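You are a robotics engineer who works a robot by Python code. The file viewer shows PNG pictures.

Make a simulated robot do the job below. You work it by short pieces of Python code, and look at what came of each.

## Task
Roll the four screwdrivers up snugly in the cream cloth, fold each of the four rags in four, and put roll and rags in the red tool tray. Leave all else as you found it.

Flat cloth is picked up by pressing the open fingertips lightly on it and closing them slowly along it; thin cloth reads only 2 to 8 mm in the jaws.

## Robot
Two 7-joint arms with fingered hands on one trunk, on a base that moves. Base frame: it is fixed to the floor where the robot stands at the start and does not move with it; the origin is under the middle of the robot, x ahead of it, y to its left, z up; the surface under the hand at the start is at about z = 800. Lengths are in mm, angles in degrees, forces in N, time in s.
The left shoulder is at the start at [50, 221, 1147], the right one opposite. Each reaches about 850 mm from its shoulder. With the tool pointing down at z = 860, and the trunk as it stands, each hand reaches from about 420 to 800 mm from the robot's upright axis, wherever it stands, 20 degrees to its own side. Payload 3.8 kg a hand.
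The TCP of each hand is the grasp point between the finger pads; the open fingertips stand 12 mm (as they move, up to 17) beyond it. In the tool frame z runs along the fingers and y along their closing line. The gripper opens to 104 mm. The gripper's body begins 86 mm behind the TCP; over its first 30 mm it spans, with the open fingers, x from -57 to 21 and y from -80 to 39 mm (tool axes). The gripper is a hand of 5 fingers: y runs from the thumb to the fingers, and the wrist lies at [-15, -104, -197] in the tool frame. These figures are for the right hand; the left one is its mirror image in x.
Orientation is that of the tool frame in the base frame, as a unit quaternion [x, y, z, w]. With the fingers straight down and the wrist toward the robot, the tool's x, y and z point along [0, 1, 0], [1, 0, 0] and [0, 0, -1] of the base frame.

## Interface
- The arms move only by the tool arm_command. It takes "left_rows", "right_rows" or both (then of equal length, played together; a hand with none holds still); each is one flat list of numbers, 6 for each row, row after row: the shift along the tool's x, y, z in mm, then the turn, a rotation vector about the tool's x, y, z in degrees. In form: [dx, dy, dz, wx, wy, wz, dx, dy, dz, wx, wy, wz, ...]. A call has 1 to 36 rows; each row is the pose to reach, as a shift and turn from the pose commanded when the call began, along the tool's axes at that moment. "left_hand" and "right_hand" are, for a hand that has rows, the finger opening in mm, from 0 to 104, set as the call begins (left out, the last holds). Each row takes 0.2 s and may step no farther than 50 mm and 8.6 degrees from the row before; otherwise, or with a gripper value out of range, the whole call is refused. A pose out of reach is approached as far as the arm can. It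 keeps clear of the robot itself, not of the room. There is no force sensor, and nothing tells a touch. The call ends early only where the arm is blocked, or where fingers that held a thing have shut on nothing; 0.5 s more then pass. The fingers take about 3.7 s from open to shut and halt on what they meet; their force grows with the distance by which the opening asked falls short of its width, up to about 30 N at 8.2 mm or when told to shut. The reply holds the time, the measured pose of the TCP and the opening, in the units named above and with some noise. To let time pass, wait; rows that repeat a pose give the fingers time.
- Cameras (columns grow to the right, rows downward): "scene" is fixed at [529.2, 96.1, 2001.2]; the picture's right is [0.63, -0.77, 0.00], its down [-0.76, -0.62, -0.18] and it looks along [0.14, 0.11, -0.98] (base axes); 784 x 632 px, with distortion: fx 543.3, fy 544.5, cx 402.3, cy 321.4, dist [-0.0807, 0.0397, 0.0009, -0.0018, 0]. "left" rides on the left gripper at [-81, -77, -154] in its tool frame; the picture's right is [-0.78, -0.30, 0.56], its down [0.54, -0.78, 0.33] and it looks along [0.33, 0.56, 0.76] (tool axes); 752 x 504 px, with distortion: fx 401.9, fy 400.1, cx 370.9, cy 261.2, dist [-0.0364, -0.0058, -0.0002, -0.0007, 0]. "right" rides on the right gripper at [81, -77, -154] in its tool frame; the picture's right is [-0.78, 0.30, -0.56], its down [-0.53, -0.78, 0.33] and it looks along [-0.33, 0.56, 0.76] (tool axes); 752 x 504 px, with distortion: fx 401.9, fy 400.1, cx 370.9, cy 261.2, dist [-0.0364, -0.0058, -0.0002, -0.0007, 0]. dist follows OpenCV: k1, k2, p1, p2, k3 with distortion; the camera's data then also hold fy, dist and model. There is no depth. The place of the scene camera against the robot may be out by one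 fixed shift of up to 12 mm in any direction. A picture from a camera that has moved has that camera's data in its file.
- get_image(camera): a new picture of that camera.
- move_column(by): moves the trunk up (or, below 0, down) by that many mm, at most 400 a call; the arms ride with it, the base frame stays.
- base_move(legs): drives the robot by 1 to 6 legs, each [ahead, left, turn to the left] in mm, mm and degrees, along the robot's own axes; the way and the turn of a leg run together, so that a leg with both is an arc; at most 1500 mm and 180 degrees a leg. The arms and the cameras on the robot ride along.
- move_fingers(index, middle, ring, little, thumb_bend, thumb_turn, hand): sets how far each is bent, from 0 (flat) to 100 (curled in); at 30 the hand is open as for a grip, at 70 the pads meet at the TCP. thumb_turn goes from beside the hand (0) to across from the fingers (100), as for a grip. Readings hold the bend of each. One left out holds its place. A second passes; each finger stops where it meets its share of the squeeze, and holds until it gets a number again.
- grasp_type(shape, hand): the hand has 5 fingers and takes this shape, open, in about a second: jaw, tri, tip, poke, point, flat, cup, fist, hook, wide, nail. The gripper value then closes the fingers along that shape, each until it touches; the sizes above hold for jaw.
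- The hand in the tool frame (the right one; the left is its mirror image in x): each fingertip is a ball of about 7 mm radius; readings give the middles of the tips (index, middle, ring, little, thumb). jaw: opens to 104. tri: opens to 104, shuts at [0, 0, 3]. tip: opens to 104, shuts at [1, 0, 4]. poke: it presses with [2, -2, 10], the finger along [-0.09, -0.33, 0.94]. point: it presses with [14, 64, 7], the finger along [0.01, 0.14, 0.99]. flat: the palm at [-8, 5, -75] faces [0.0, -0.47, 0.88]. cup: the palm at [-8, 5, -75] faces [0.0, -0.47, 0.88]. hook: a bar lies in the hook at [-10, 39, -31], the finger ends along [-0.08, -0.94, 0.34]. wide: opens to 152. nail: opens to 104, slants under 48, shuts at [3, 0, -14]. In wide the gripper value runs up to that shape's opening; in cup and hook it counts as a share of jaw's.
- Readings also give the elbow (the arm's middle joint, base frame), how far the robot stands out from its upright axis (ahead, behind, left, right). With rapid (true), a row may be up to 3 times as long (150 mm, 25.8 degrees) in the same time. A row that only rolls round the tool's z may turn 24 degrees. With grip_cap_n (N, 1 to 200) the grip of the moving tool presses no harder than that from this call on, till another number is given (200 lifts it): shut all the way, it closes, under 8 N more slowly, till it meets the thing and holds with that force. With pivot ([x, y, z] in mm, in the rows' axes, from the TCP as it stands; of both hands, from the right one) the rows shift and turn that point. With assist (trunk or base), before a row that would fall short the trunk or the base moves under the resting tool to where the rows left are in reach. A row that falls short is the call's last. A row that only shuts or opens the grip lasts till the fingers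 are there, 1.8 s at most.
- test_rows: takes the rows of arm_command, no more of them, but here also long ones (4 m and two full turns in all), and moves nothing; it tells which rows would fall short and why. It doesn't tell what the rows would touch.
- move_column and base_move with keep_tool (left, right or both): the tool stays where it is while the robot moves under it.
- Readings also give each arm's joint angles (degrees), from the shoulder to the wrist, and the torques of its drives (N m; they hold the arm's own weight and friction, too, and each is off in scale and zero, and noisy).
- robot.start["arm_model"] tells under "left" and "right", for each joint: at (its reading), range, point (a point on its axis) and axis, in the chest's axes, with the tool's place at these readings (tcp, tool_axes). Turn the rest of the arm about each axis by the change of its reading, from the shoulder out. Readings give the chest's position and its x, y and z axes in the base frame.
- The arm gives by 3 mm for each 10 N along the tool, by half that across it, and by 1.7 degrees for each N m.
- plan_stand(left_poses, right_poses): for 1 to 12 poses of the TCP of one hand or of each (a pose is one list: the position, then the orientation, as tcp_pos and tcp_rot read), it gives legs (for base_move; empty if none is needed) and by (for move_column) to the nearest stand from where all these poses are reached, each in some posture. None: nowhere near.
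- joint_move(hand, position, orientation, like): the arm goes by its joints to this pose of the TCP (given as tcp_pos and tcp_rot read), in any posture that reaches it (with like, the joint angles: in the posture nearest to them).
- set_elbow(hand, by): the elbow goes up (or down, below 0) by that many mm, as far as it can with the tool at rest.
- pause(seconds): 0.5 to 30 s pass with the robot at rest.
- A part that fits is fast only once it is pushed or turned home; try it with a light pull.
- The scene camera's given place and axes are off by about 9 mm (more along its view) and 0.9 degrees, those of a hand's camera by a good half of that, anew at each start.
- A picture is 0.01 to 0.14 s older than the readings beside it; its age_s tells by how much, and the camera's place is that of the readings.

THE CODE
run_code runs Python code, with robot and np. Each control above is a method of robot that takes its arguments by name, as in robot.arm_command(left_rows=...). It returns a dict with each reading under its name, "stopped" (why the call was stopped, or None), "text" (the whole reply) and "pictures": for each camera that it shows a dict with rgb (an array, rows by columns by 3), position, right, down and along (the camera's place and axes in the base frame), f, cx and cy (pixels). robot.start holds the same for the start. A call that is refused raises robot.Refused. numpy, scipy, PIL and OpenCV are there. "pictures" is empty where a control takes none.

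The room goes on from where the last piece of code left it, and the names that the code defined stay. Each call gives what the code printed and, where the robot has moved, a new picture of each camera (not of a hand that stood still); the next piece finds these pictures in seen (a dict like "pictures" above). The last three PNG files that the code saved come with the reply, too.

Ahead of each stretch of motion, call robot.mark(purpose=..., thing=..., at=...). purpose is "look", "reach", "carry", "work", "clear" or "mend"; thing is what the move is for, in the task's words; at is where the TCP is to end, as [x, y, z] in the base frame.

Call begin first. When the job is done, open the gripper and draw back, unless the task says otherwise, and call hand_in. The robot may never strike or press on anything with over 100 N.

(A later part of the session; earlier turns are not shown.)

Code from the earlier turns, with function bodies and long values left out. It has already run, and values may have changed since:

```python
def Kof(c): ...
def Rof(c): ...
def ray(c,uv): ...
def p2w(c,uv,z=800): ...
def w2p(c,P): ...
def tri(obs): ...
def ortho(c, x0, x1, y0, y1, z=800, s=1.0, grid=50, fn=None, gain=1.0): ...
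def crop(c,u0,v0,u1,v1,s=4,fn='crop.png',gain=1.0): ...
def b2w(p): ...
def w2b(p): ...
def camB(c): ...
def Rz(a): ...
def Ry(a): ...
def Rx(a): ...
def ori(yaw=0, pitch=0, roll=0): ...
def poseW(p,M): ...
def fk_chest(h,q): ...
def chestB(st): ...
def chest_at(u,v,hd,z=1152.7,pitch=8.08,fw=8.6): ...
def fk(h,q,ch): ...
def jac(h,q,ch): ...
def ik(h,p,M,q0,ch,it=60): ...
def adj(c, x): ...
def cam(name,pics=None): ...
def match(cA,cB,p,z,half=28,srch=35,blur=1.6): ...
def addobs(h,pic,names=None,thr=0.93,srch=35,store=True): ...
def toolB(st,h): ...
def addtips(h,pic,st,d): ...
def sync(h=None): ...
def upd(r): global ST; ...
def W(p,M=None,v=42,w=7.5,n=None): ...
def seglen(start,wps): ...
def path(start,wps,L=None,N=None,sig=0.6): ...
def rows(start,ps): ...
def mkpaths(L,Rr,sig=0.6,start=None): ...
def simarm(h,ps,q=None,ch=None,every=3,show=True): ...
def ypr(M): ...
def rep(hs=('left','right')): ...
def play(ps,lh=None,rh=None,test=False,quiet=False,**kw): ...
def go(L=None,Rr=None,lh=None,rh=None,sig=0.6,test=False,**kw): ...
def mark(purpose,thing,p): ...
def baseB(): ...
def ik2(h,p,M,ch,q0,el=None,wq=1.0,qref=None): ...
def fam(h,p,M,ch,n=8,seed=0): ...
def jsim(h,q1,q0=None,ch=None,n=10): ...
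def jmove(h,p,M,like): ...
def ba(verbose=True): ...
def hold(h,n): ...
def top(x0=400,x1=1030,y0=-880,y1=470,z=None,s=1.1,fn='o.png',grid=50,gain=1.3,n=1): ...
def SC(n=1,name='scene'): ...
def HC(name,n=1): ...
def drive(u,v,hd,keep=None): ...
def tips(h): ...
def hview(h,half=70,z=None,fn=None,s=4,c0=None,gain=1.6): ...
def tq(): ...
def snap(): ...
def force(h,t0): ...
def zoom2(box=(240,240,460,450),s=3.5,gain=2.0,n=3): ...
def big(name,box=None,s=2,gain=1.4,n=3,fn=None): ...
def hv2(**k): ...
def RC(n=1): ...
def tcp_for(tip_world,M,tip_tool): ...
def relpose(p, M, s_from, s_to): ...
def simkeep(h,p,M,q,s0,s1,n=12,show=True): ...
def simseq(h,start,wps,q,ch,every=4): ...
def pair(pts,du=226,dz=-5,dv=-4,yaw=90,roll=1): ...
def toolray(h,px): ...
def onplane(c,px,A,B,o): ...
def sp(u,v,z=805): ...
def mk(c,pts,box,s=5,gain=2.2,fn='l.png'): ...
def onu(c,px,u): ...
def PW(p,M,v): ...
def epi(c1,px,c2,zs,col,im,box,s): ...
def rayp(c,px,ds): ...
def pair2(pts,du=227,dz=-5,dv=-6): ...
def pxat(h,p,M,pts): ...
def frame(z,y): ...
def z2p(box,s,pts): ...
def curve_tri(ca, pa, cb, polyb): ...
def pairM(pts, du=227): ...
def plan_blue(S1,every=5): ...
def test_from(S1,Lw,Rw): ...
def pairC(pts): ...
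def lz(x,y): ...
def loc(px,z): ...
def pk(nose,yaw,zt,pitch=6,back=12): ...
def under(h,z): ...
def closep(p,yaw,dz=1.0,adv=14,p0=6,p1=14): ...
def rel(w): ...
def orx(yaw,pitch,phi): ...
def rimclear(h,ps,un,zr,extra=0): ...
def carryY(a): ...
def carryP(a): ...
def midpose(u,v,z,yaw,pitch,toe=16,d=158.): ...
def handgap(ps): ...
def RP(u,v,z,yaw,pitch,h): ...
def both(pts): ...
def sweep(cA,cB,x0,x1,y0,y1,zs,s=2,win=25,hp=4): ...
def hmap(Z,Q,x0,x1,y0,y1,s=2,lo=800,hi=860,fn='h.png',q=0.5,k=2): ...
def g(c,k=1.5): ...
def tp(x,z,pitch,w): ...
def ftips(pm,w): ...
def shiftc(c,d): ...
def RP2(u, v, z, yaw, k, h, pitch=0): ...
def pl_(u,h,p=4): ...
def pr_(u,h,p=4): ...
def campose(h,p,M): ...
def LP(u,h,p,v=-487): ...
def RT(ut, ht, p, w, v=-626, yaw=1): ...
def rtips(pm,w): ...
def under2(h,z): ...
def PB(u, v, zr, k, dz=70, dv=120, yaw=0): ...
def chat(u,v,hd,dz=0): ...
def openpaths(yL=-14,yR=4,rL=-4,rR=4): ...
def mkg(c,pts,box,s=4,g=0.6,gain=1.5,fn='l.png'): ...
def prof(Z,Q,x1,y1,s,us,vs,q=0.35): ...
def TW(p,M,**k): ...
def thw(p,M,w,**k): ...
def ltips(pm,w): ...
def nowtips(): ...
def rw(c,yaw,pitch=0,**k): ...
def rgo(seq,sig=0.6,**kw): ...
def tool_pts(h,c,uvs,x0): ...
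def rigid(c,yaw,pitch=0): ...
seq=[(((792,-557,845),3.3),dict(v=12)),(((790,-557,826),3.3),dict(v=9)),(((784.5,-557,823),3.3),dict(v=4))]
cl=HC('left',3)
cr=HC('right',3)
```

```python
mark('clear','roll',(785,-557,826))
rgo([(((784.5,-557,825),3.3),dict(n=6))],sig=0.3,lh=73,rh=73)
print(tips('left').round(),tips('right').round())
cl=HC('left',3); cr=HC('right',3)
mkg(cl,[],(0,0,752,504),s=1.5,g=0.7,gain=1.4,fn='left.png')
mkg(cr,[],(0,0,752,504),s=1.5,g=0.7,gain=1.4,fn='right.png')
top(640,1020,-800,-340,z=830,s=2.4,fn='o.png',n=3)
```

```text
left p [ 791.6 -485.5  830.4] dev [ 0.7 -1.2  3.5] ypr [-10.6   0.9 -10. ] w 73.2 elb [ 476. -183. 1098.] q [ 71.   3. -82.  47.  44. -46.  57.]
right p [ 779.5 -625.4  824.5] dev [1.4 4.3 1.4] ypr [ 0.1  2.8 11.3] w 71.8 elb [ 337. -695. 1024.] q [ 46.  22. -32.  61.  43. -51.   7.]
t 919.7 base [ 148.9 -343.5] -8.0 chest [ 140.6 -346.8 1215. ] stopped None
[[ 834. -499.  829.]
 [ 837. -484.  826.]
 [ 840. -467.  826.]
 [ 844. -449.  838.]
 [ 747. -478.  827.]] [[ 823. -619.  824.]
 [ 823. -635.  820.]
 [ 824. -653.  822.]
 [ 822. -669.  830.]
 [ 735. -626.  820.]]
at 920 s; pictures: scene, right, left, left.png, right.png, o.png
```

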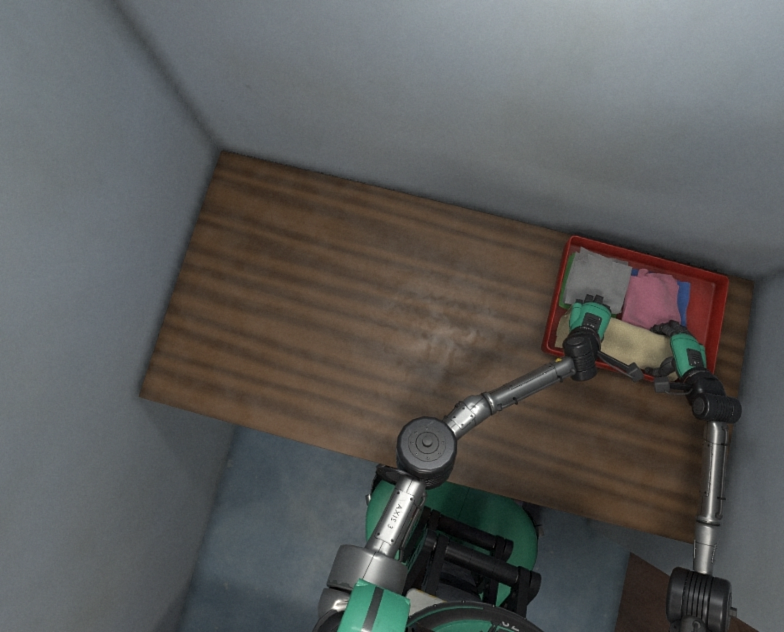

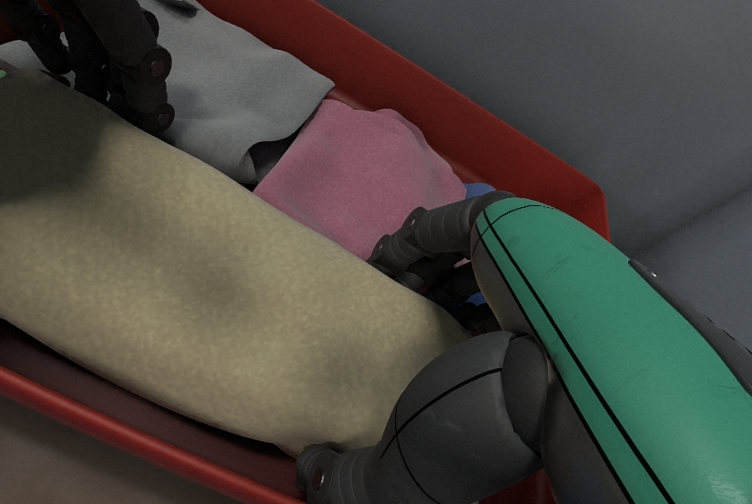

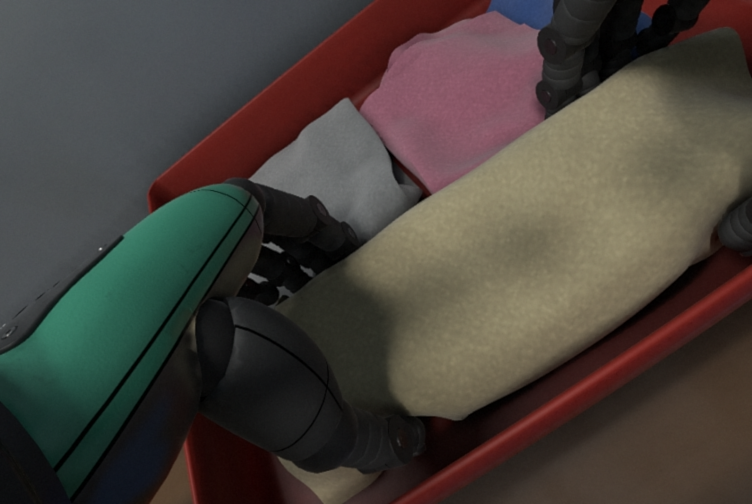

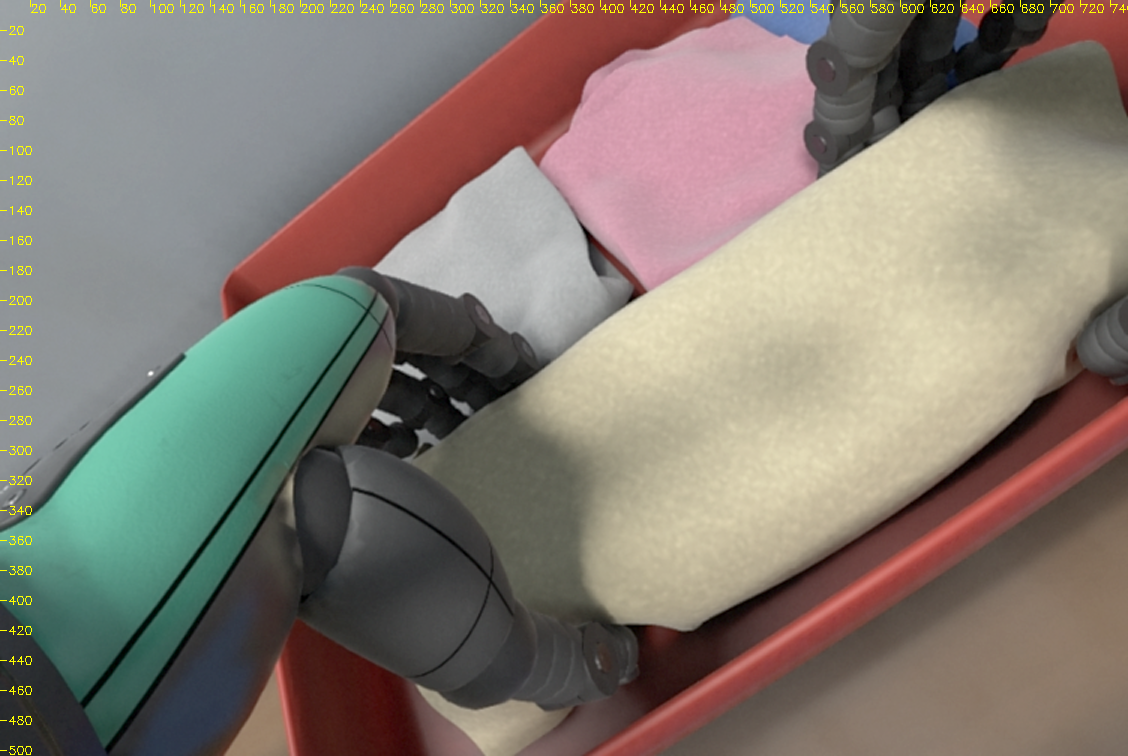

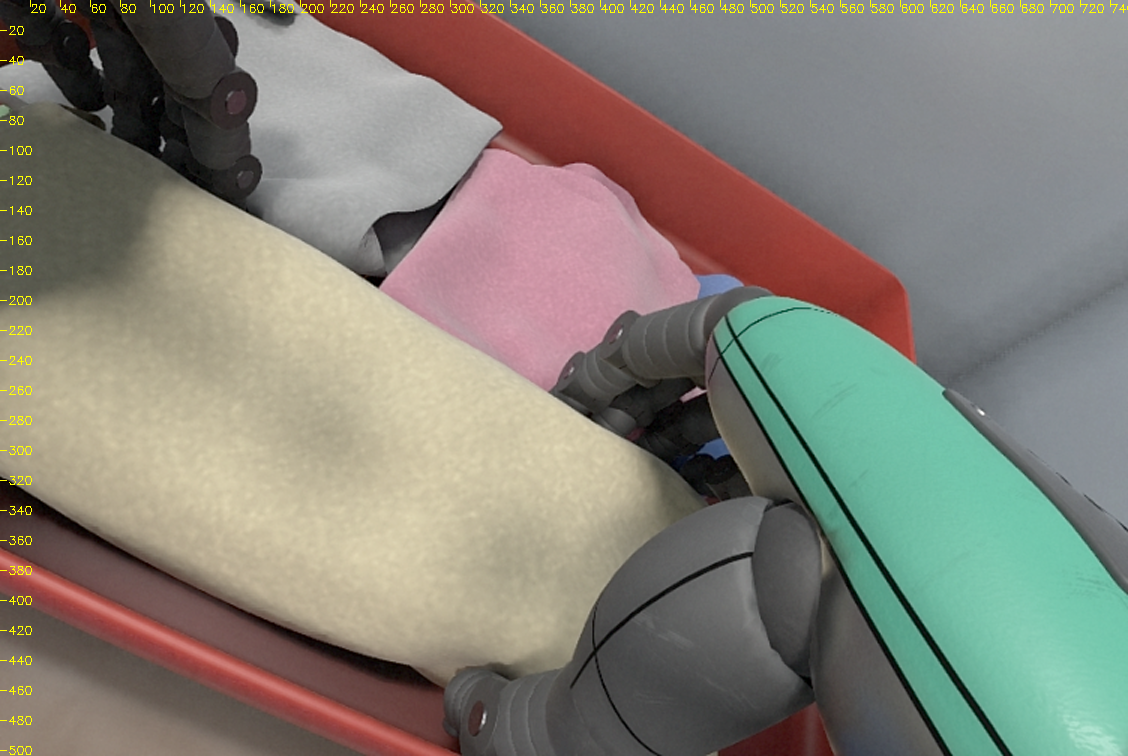

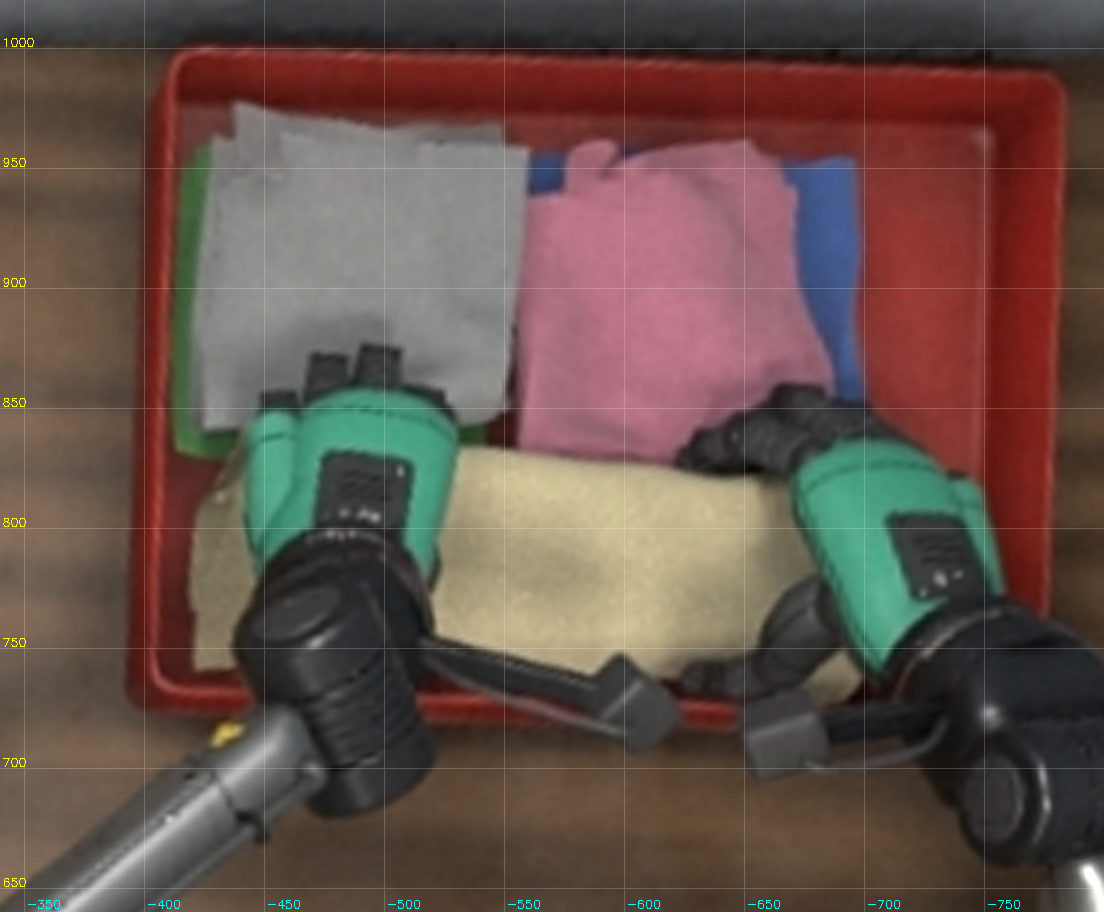

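```python
cl_a,cr_a=cl,cr
mark('clear','roll',(785,-557,890))
rgo([(((784.5,-557,850),3.3),dict(v=10)),(((784.5,-557,890),3.3),dict(v=18))],sig=0.5)
cl=HC('left',4); cr=HC('right',4)
mkg(cl,[],(0,0,752,504),s=1.5,g=0.7,gain=1.4,fn='left.png')
mkg(cr,[],(0,0,752,504),s=1.5,g=0.7,gain=1.4,fn='right.png')
top(640,1020,-800,-340,z=830,s=2.4,fn='o.png',n=3)
```

```text
left p [ 792.  -485.5  895. ] dev [ 1.1 -1.3  3.1] ypr [-10.7   0.9 -10. ] w 73.2 elb [ 489. -163. 1124.] q [ 76.   8. -82.  56.  47. -53.  58.]
right p [ 779.1 -626.3  890. ] dev [1.  3.4 1.9] ypr [ 0.1  2.8 11.3] w 71.8 elb [ 340. -708. 1036.] q [ 49.  25. -30.  69.  43. -60.  11.]
t 921.3 base [ 148.9 -343.5] -8.0 chest [ 140.9 -346.9 1214. ] stopped None
at 921 s; pictures: scene, right, left, left.png, right.png, o.png
```

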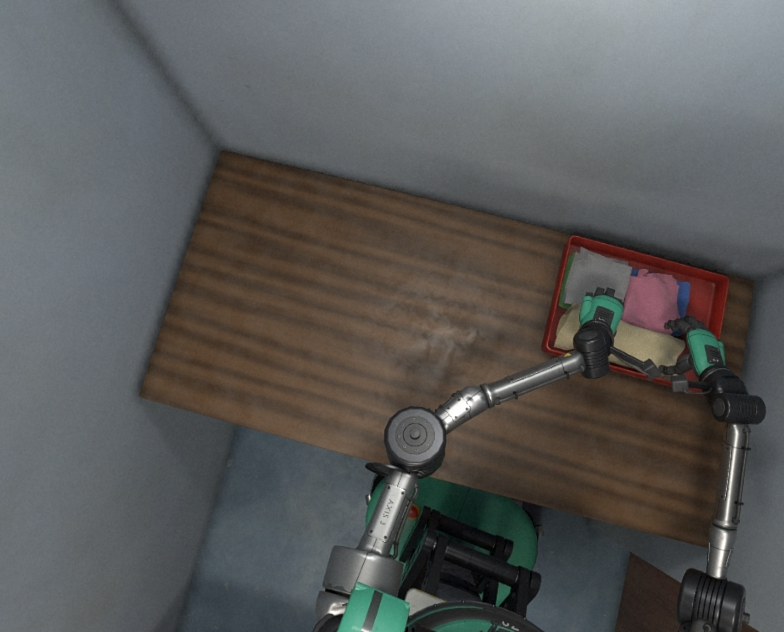

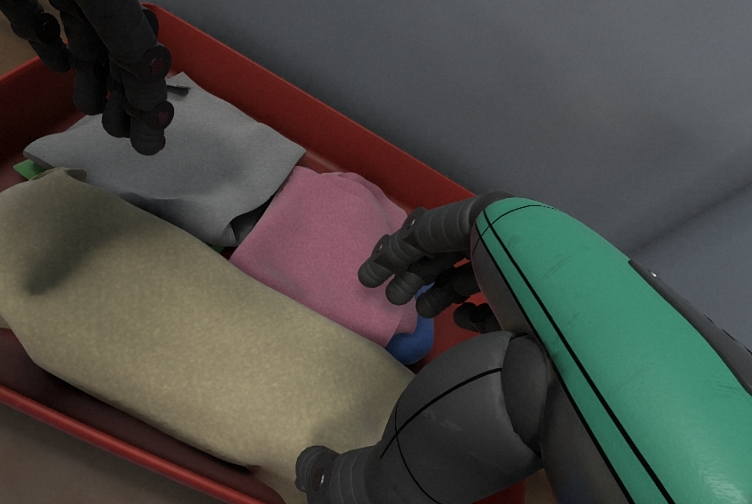

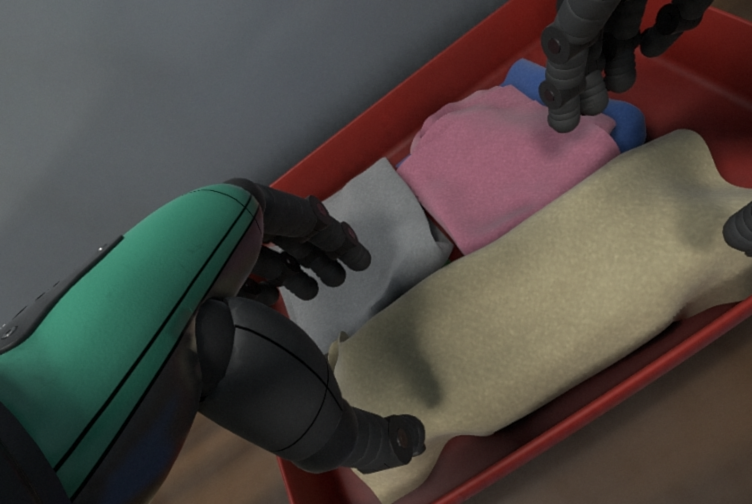

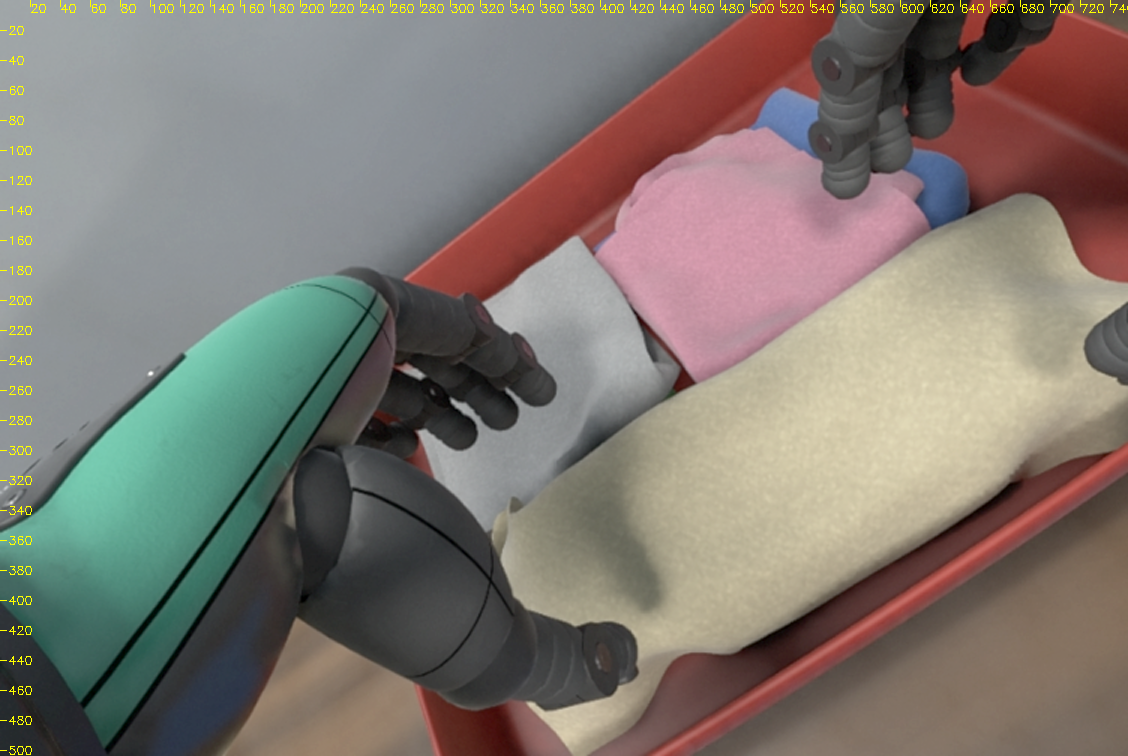

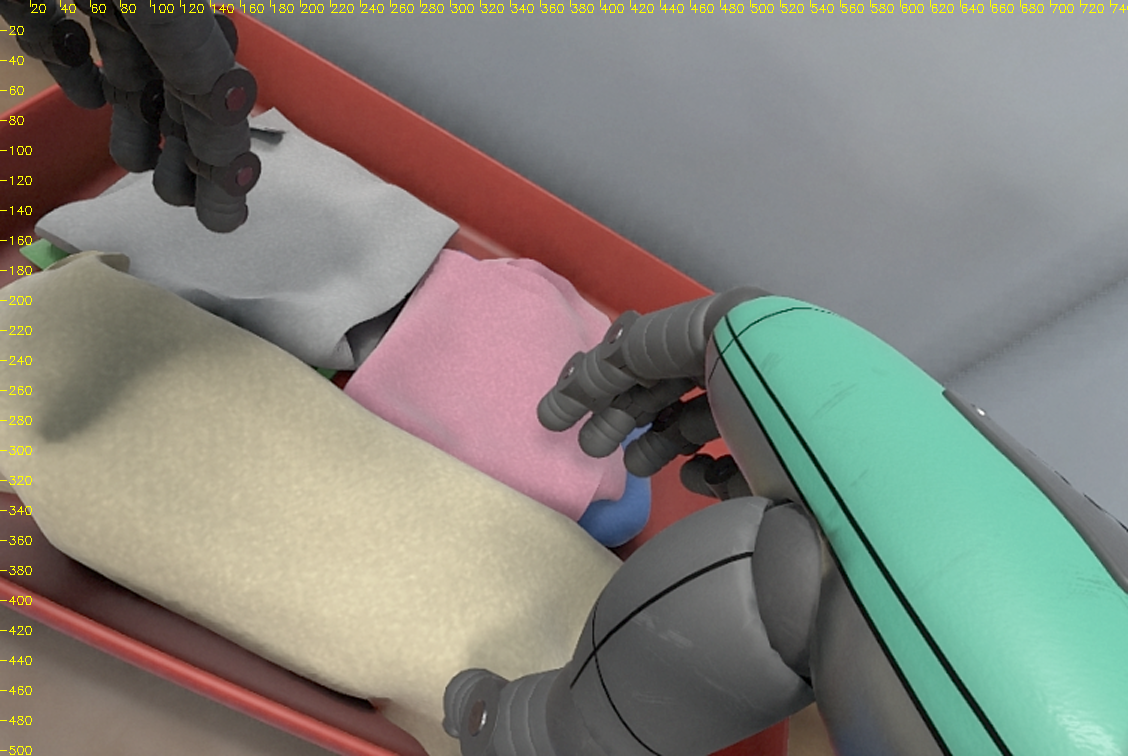

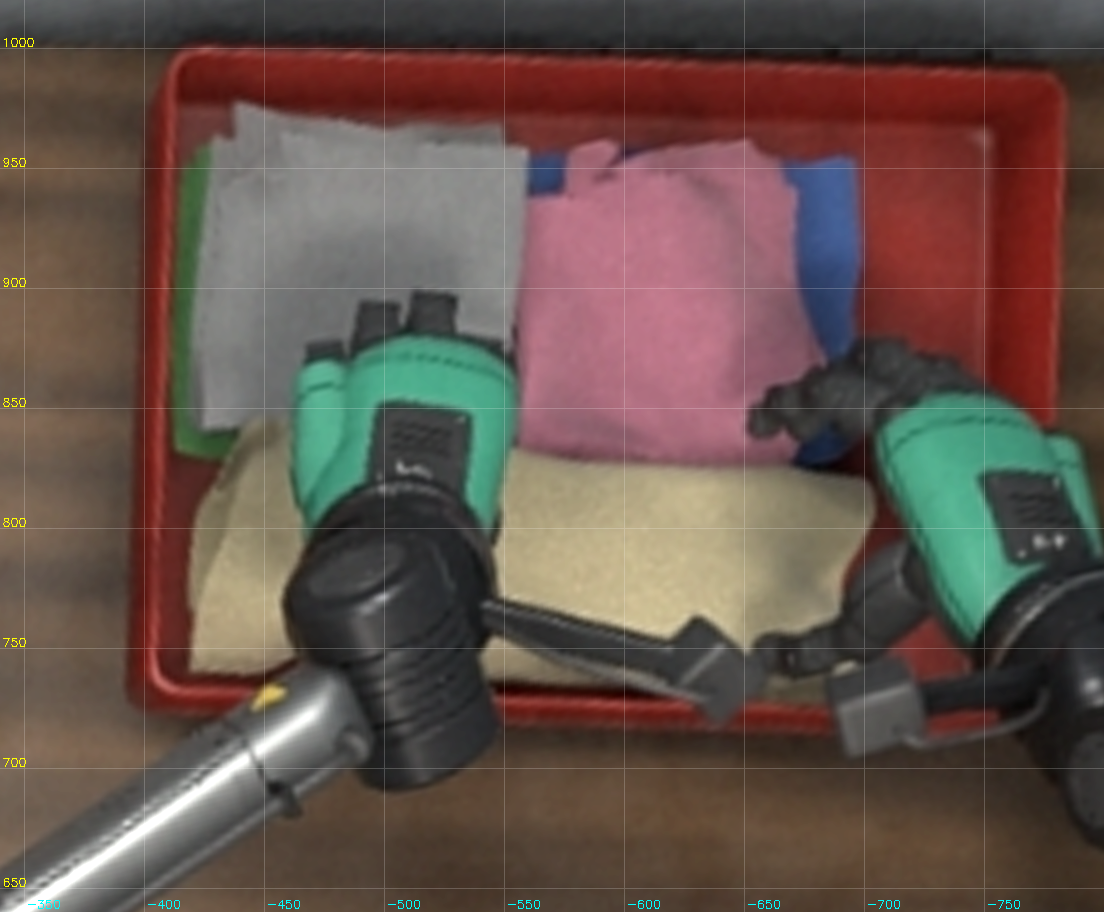

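```python
zs=np.arange(800,870,1.)
Z,Q=sweep(cl,shiftc(cr,(6,-3,3)),715,850,-700,-400,zs,s=2,win=21,hp=3)
best=[]
for du in (4,6,8,10):
    Z,Q=sweep(cl,shiftc(cr,(du,-4,3)),750,810,-610,-500,zs,s=2,win=21,hp=3); best.append((np.median(Q),du))
print(best); du=max(best)[1]
Z,Q=sweep(cl,shiftc(cr,(du,-4,3)),715,850,-700,-400,zs,s=2,win=21,hp=3)
prof(Z,Q,850,-400,2,range(840,720,-5),range(-440,-690,-20),q=0.35)
hmap(Z,Q,715,850,-700,-400,lo=800,hi=865,q=0.35,k=2)
```

```text
[(np.float32(0.8087193), 4), (np.float32(0.23631023), 6), (np.float32(0.24757034), 8), (np.float32(0.23840034), 10)]
      -440  -460  -480  -500  -520  -540  -560  -580  -600  -620  -640  -660  -680
840     .   823   814   815   835   830   823   818   817   804   814   813   825
835     .   824   823   823   843   835   828   827   826   824   823   822   813
830   861   829   832   832   852   837   833   824   835   834   832   861   813
825   820   837   841   840   841   840   835   846   845   843   842   869   814
820   824   846   841   849   853   840   840   855   854   852   851   827   818
815   826   845   841   858   869   840   842   843   842   862   839     .     .
810   828   843   839   867   867   837   841   843   844   843   848   835     .
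805   816   843   838   837   836   836   839   843   844   843   839   834     .
800   815   840   837   836   835   833   837   841   844   841   838     .     .
795   815   839   838   835   835   831   835   840   842   839   838   831     .
790   816     .   835   834   834   830   833   839   841   839   837   830     .
785   816   826   836   834   832   828   832   837   839   838   836     .     .
780   813     .   836   834   832   827   830   835   837   838   837   860     .
775     .     .   826   833   830   826   828   832   835   837   837     .     .
770     .   836   835   833   830   826   826   829   835   837   836   834     .
765     .   847   834   832   830   826   826   828   833   836   837     .     .
760     .     .     .   832   829   826   825   828   832   836     .     .     .
755     .     .     .   831   828   825   824   827   831   834   863     .     .
750     .     .   818   800   800   800   821   823   828   831   869     .     .
745     .     .   818   813   819   815   819   815   823   804   869     .     .
740     .     .   847   813   822   816   811   813   802   800     .     .     .
735     .     .     .   820   822   816   810   811   811   800   800     .     .
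730     .     .     .     .   846   841   827   827   821   810   800     .     .
725     .     .     .     .   867   865   852   855   845   821     .   813     .
at 921 s; pictures: h.png
```

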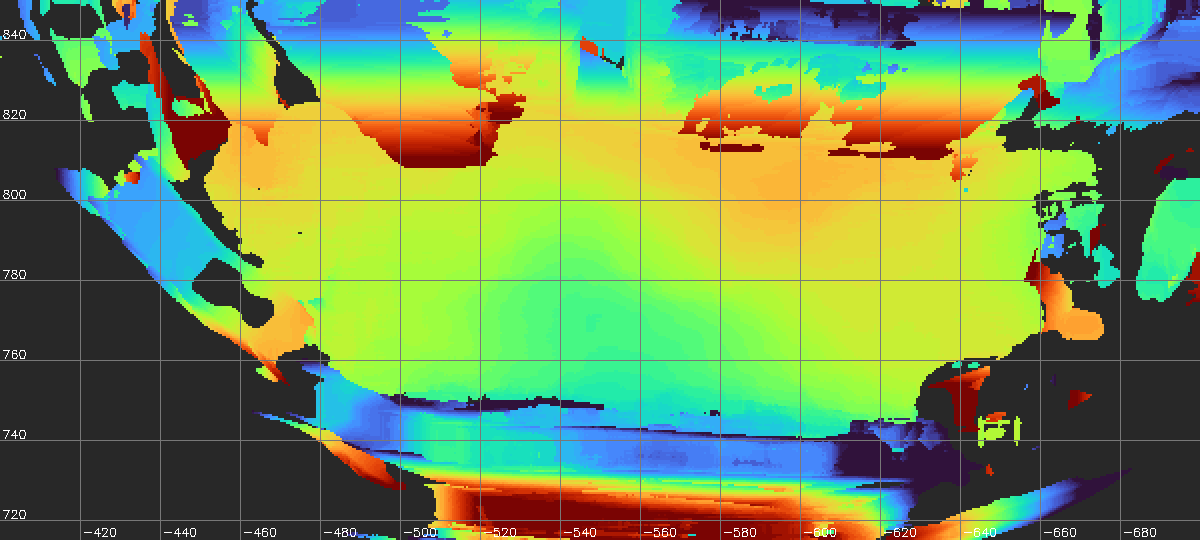

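```python
cl=HC('left',6); cr=HC('right',6)
mkg(cl,[],(560,90,752,380),s=3.6,g=0.6,gain=1.6,fn='left.png')
mkg(cr,[],(0,120,260,420),s=3.5,g=0.6,gain=1.7,fn='right.png')
sc=cam('scene',{'scene':SC(8)})
mkg(sc,[],(535,228,740,400),s=5.5,g=0.8,gain=1.5,fn='o.png')
```

```text
at 921 s; pictures: left.png, right.png, o.png
```

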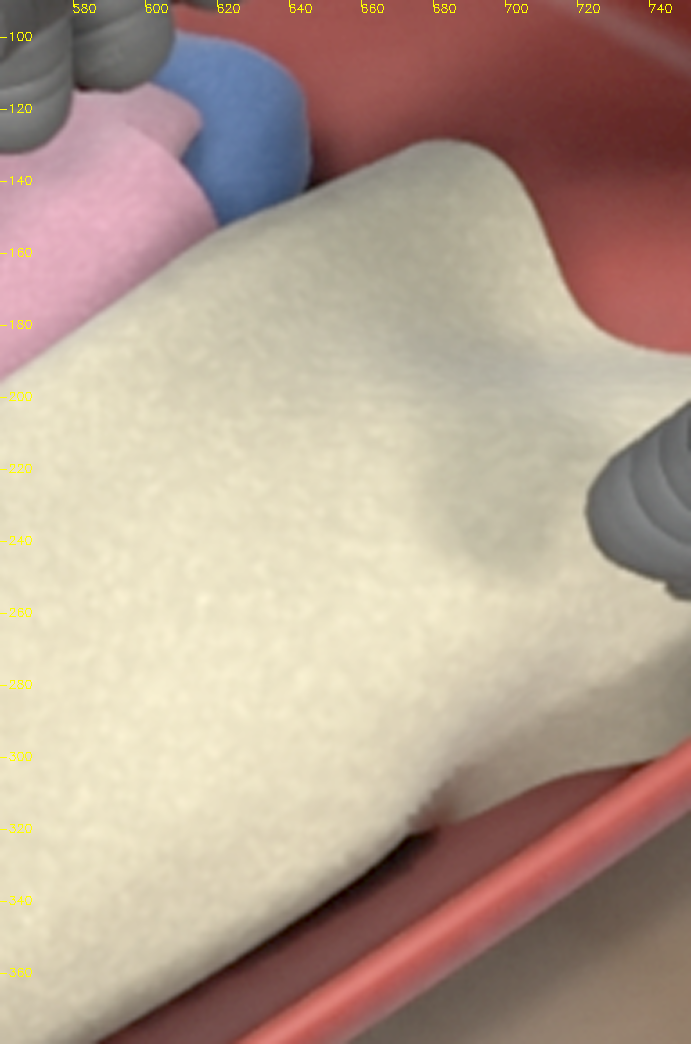

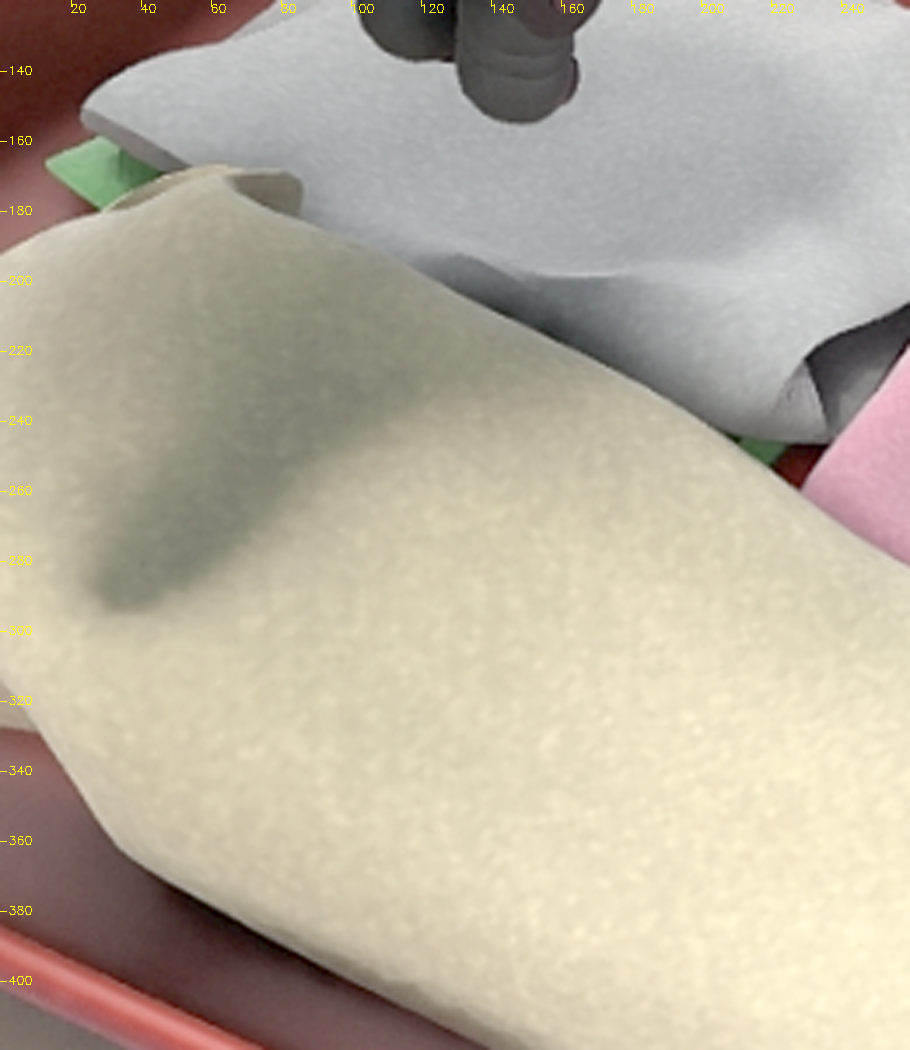

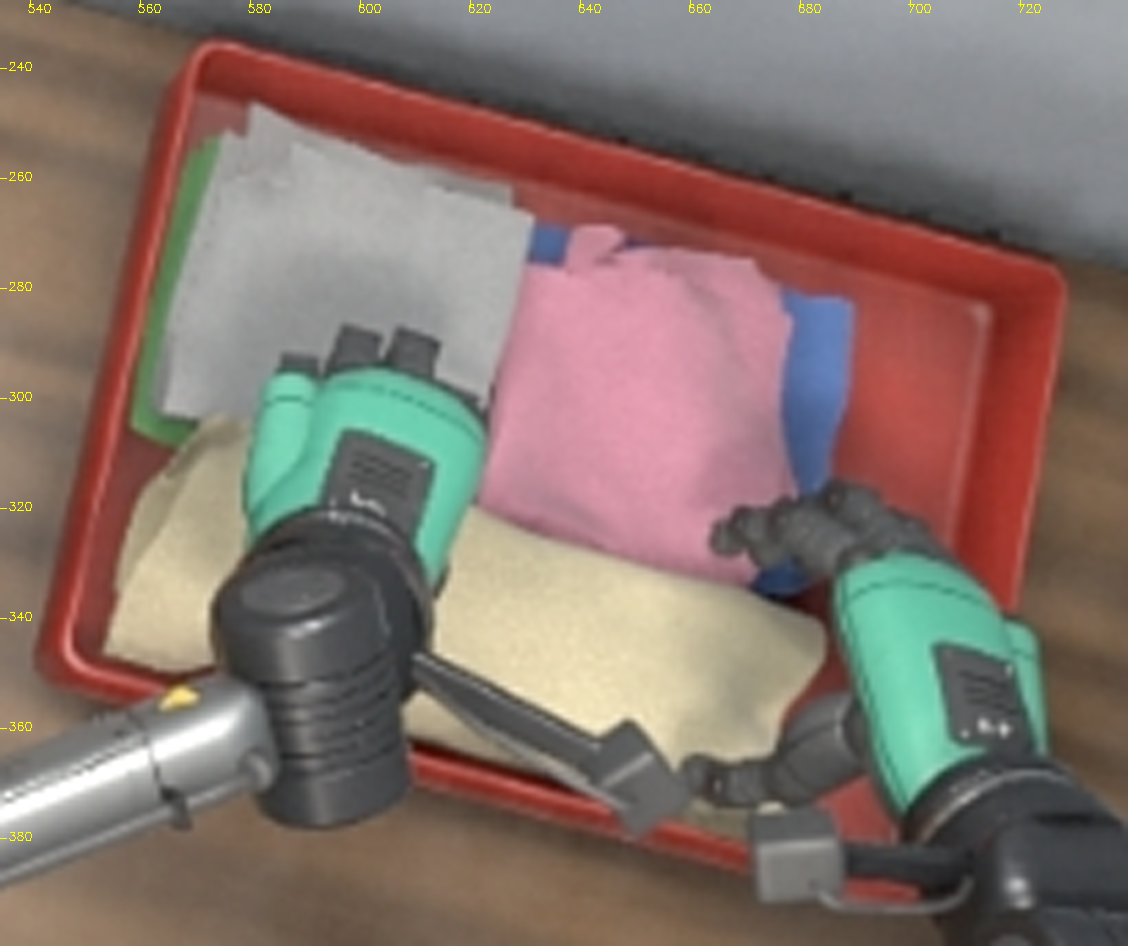

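```python
wl=[W((765,-455,935),ori(-11,3,-8),v=28),W((615,-280,960),ori(-13,5,-4),v=42)]
wr=[W((755,-605,930),ori(-1,3,9),v=28),W((610,-470,955),ori(-6,5,4),v=42)]
ps=mkpaths(wl,wr); g_=handgap(ps); print(g_)
go(wl,wr,test=True)
```

```text
[15. 12. 10. 11. 13. 15. 17. 19. 20.]
left 0 [ 784.2 -476.7  903.1] q [ 77.  11. -82.  62.  45. -55.  60.] err 0.0 0.0 elb [ 491. -147. 1126.] wr [ 686. -410. 1093.]
left 3 [ 731.1 -415.5  940.6] q [ 78.  29. -82.  91.  42. -65.  68.] err 0.1 0.0 elb [ 484.  -57. 1136.] wr [ 625. -354. 1128.]
left 6 [ 653.7 -325.2  953.5] q [ 76.  50. -82. 119.  39. -69.  72.] err 0.2 0.0 elb [ 437.   43. 1148.] wr [ 544. -268. 1140.]
left 8 [ 615. -280.  960.] q [ 75.  62. -82. 131.  39. -68.  72.] err 0.0 0.0 elb [ 398.   87. 1160.] wr [ 503. -225. 1146.]
right 0 [ 772.1 -623.3  899. ] q [ 48.  26. -31.  73.  41. -62.  14.] err 0.0 0.0 elb [ 335. -713. 1034.] wr [ 658. -673. 1085.]
right 3 [ 722.2 -574.5  935.6] q [ 43.  29. -32.  94.  33. -72.  29.] err 0.0 0.0 elb [ 312. -723. 1020.] wr [ 605. -612. 1122.]
right 6 [ 647.5 -504.9  948.5] q [ 37.  28. -38. 114.  21. -85.  44.] err 0.0 0.0 elb [ 292. -716.  999.] wr [ 526. -528. 1135.]
right 8 [ 610. -470.  955.] q [ 35.  26. -42. 122.  14. -92.  49.] err 0.0 0.0 elb [ 290. -703.  990.] wr [ 487. -486. 1141.]
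9 rows: every row is in reach
left fingertips at the last pose, as now bent (base frame): [[721.0, 11.0, 963.0], [717.0, 27.0, 962.0], [713.0, 44.0, 964.0], [710.0, 60.0, 977.0], [633.0, -3.0, 955.0]]
right fingertips at the last pose, as now bent (base frame): [[789.0, -144.0, 956.0], [796.0, -159.0, 955.0], [801.0, -176.0, 958.0], [803.0, -191.0, 969.0], [709.0, -179.0, 949.0]]
at 921 s; pictures: scene
```

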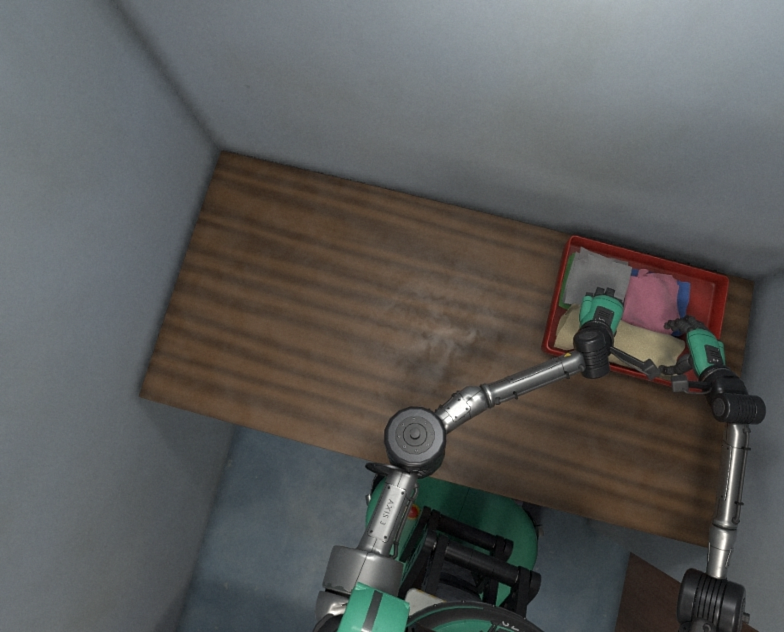

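```python
wl=[W((765,-445,935),ori(-12,3,-9),v=30),W((615,-265,960),ori(-14,5,-5),v=44)]
wr=[W((755,-605,930),ori(-1,3,10),v=30),W((610,-470,955),ori(-6,5,5),v=44)]
ps=mkpaths(wl,wr); g_=handgap(ps); print(g_)
assert g_.min()>12
mark('clear','roll',wl[-1]['p'])
go(wl,wr)
cl=HC('left',4); cr=HC('right',4)
mkg(cl,[],(376,0,752,300),s=3,g=0.7,gain=1.4,fn='left.png')
mkg(cr,[],(150,60,600,420),s=2.5,g=0.7,gain=1.4,fn='right.png')
top(680,1020,-800,-360,z=825,s=2.6,fn='o.png',n=8)
```

```text
[20. 24. 27. 30. 33. 35. 38. 41. 43.]
left p [ 614.8 -266.8  961.9] dev [-0.2 -1.8  1.9] ypr [-13.7   5.   -5.6] w 73.2 elb [ 382.  101. 1164.] q [ 74.  66. -81. 132.  41. -64.  70.]
right p [ 608.7 -467.9  955.6] dev [-1.3  2.1  0.6] ypr [-5.6  5.3  5. ] w 71.5 elb [ 287. -705.  990.] q [ 35.  27. -42. 122.  15. -91.  50.]
t 923.6 base [ 148.9 -343.5] -8.0 chest [ 141.3 -347.1 1214.2] stopped None
at 924 s; pictures: scene, right, left, left.png, right.png, o.png
```

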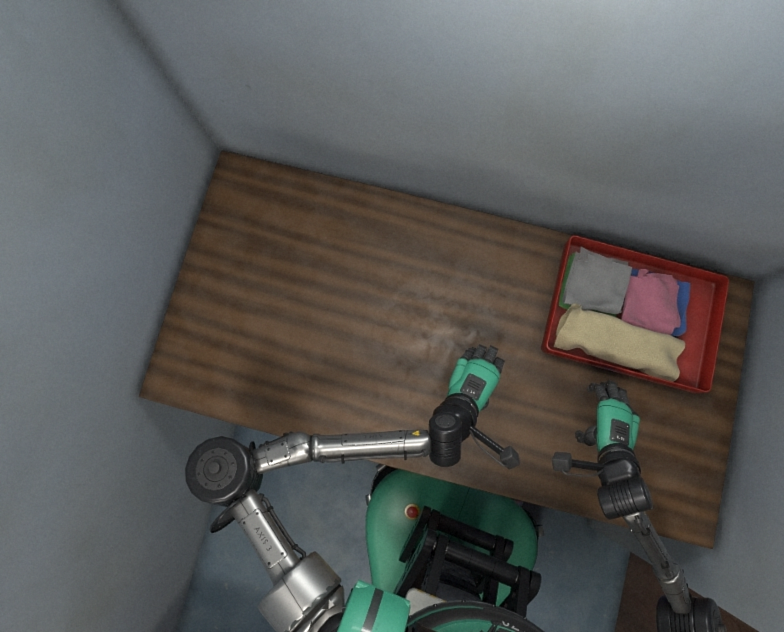

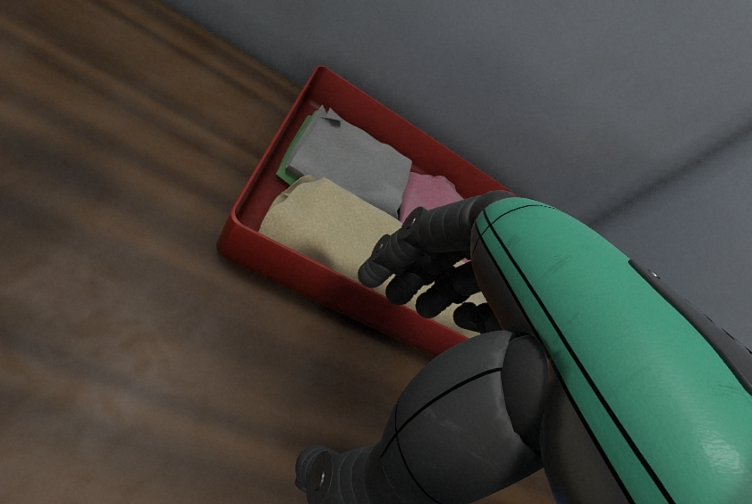

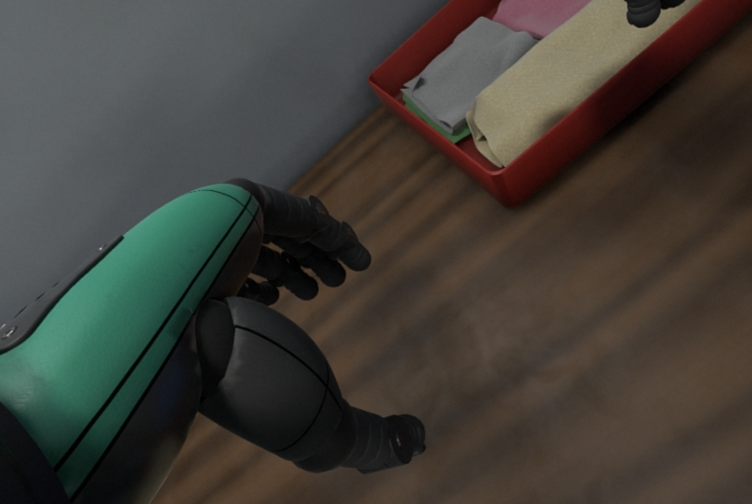

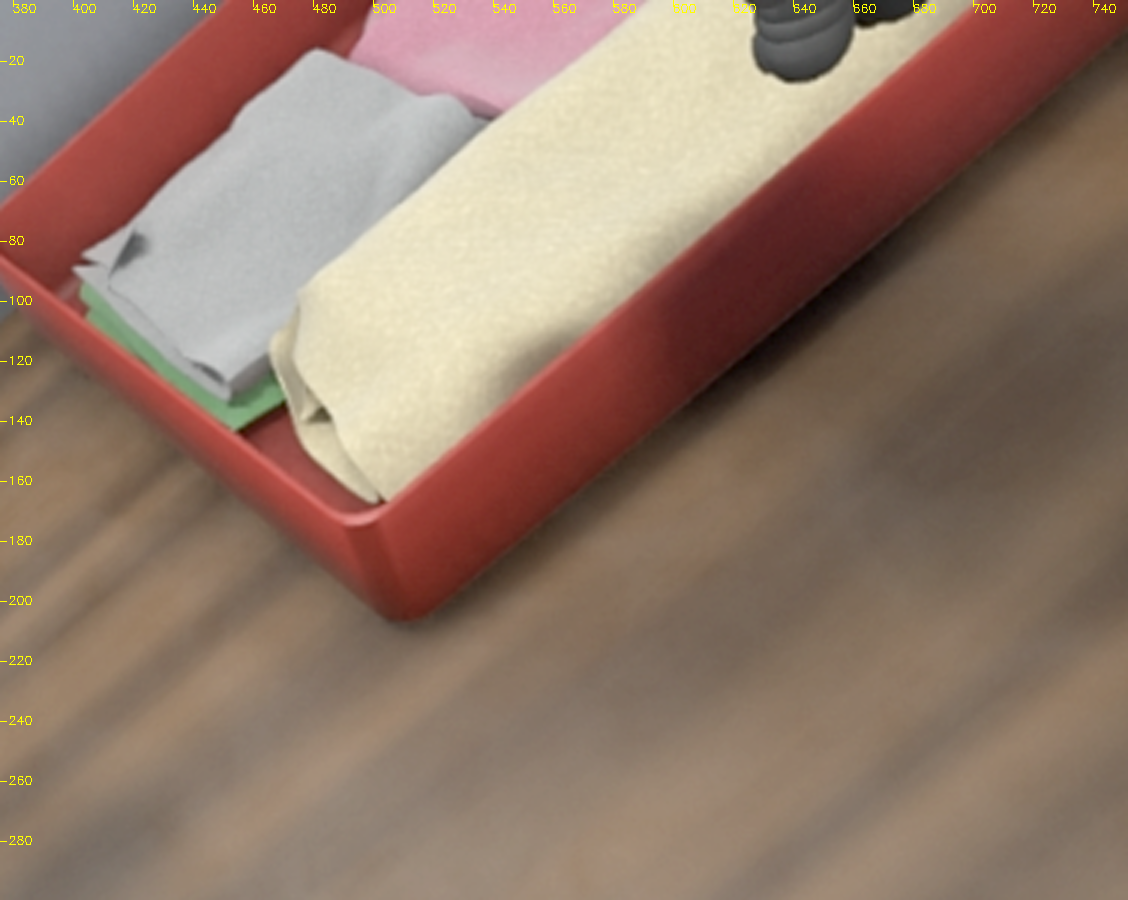

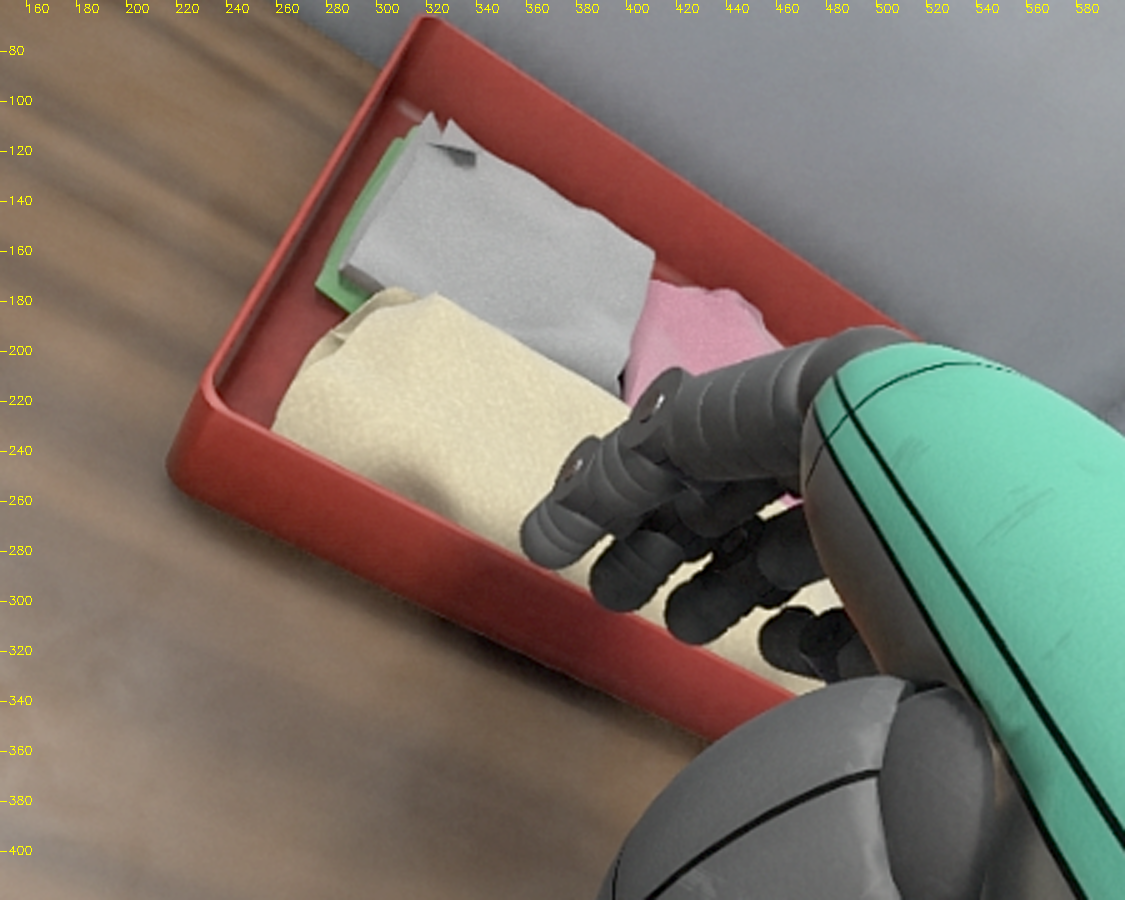

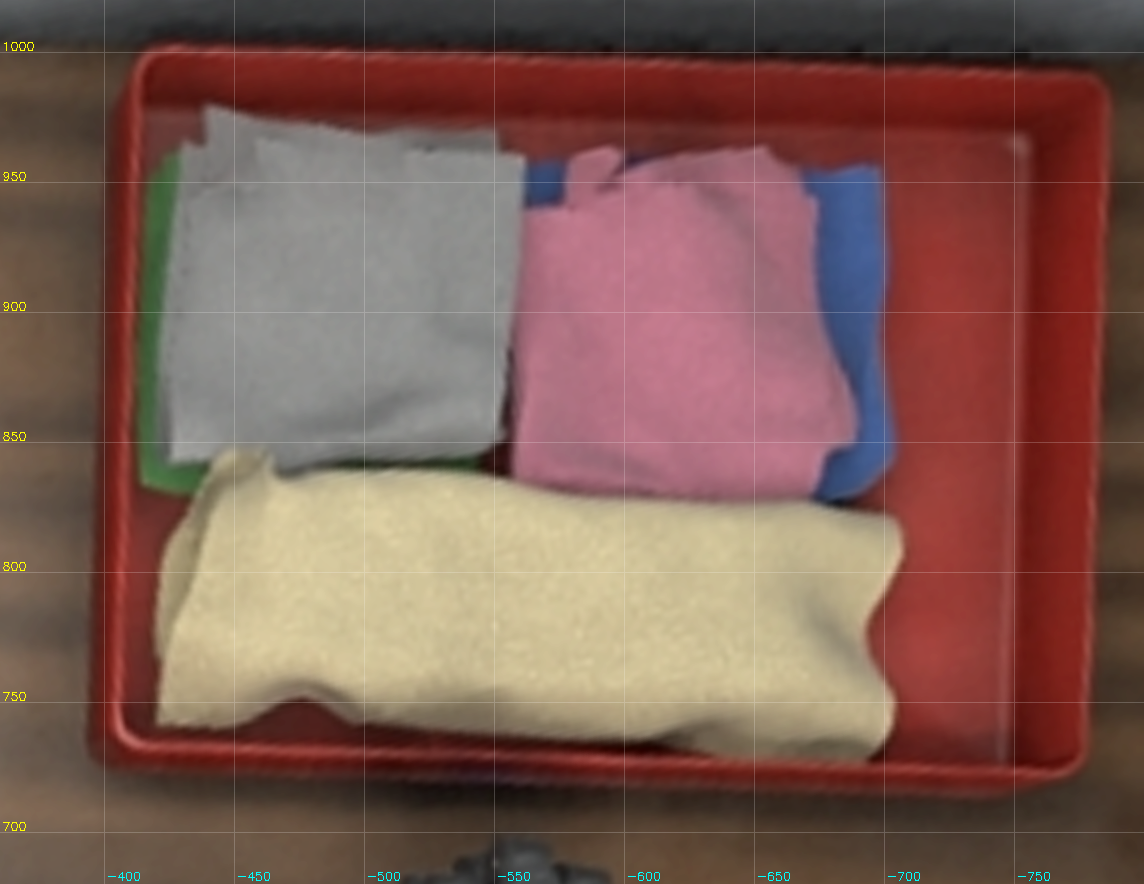

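Request:
hand_in()

```text
Handed in.
```

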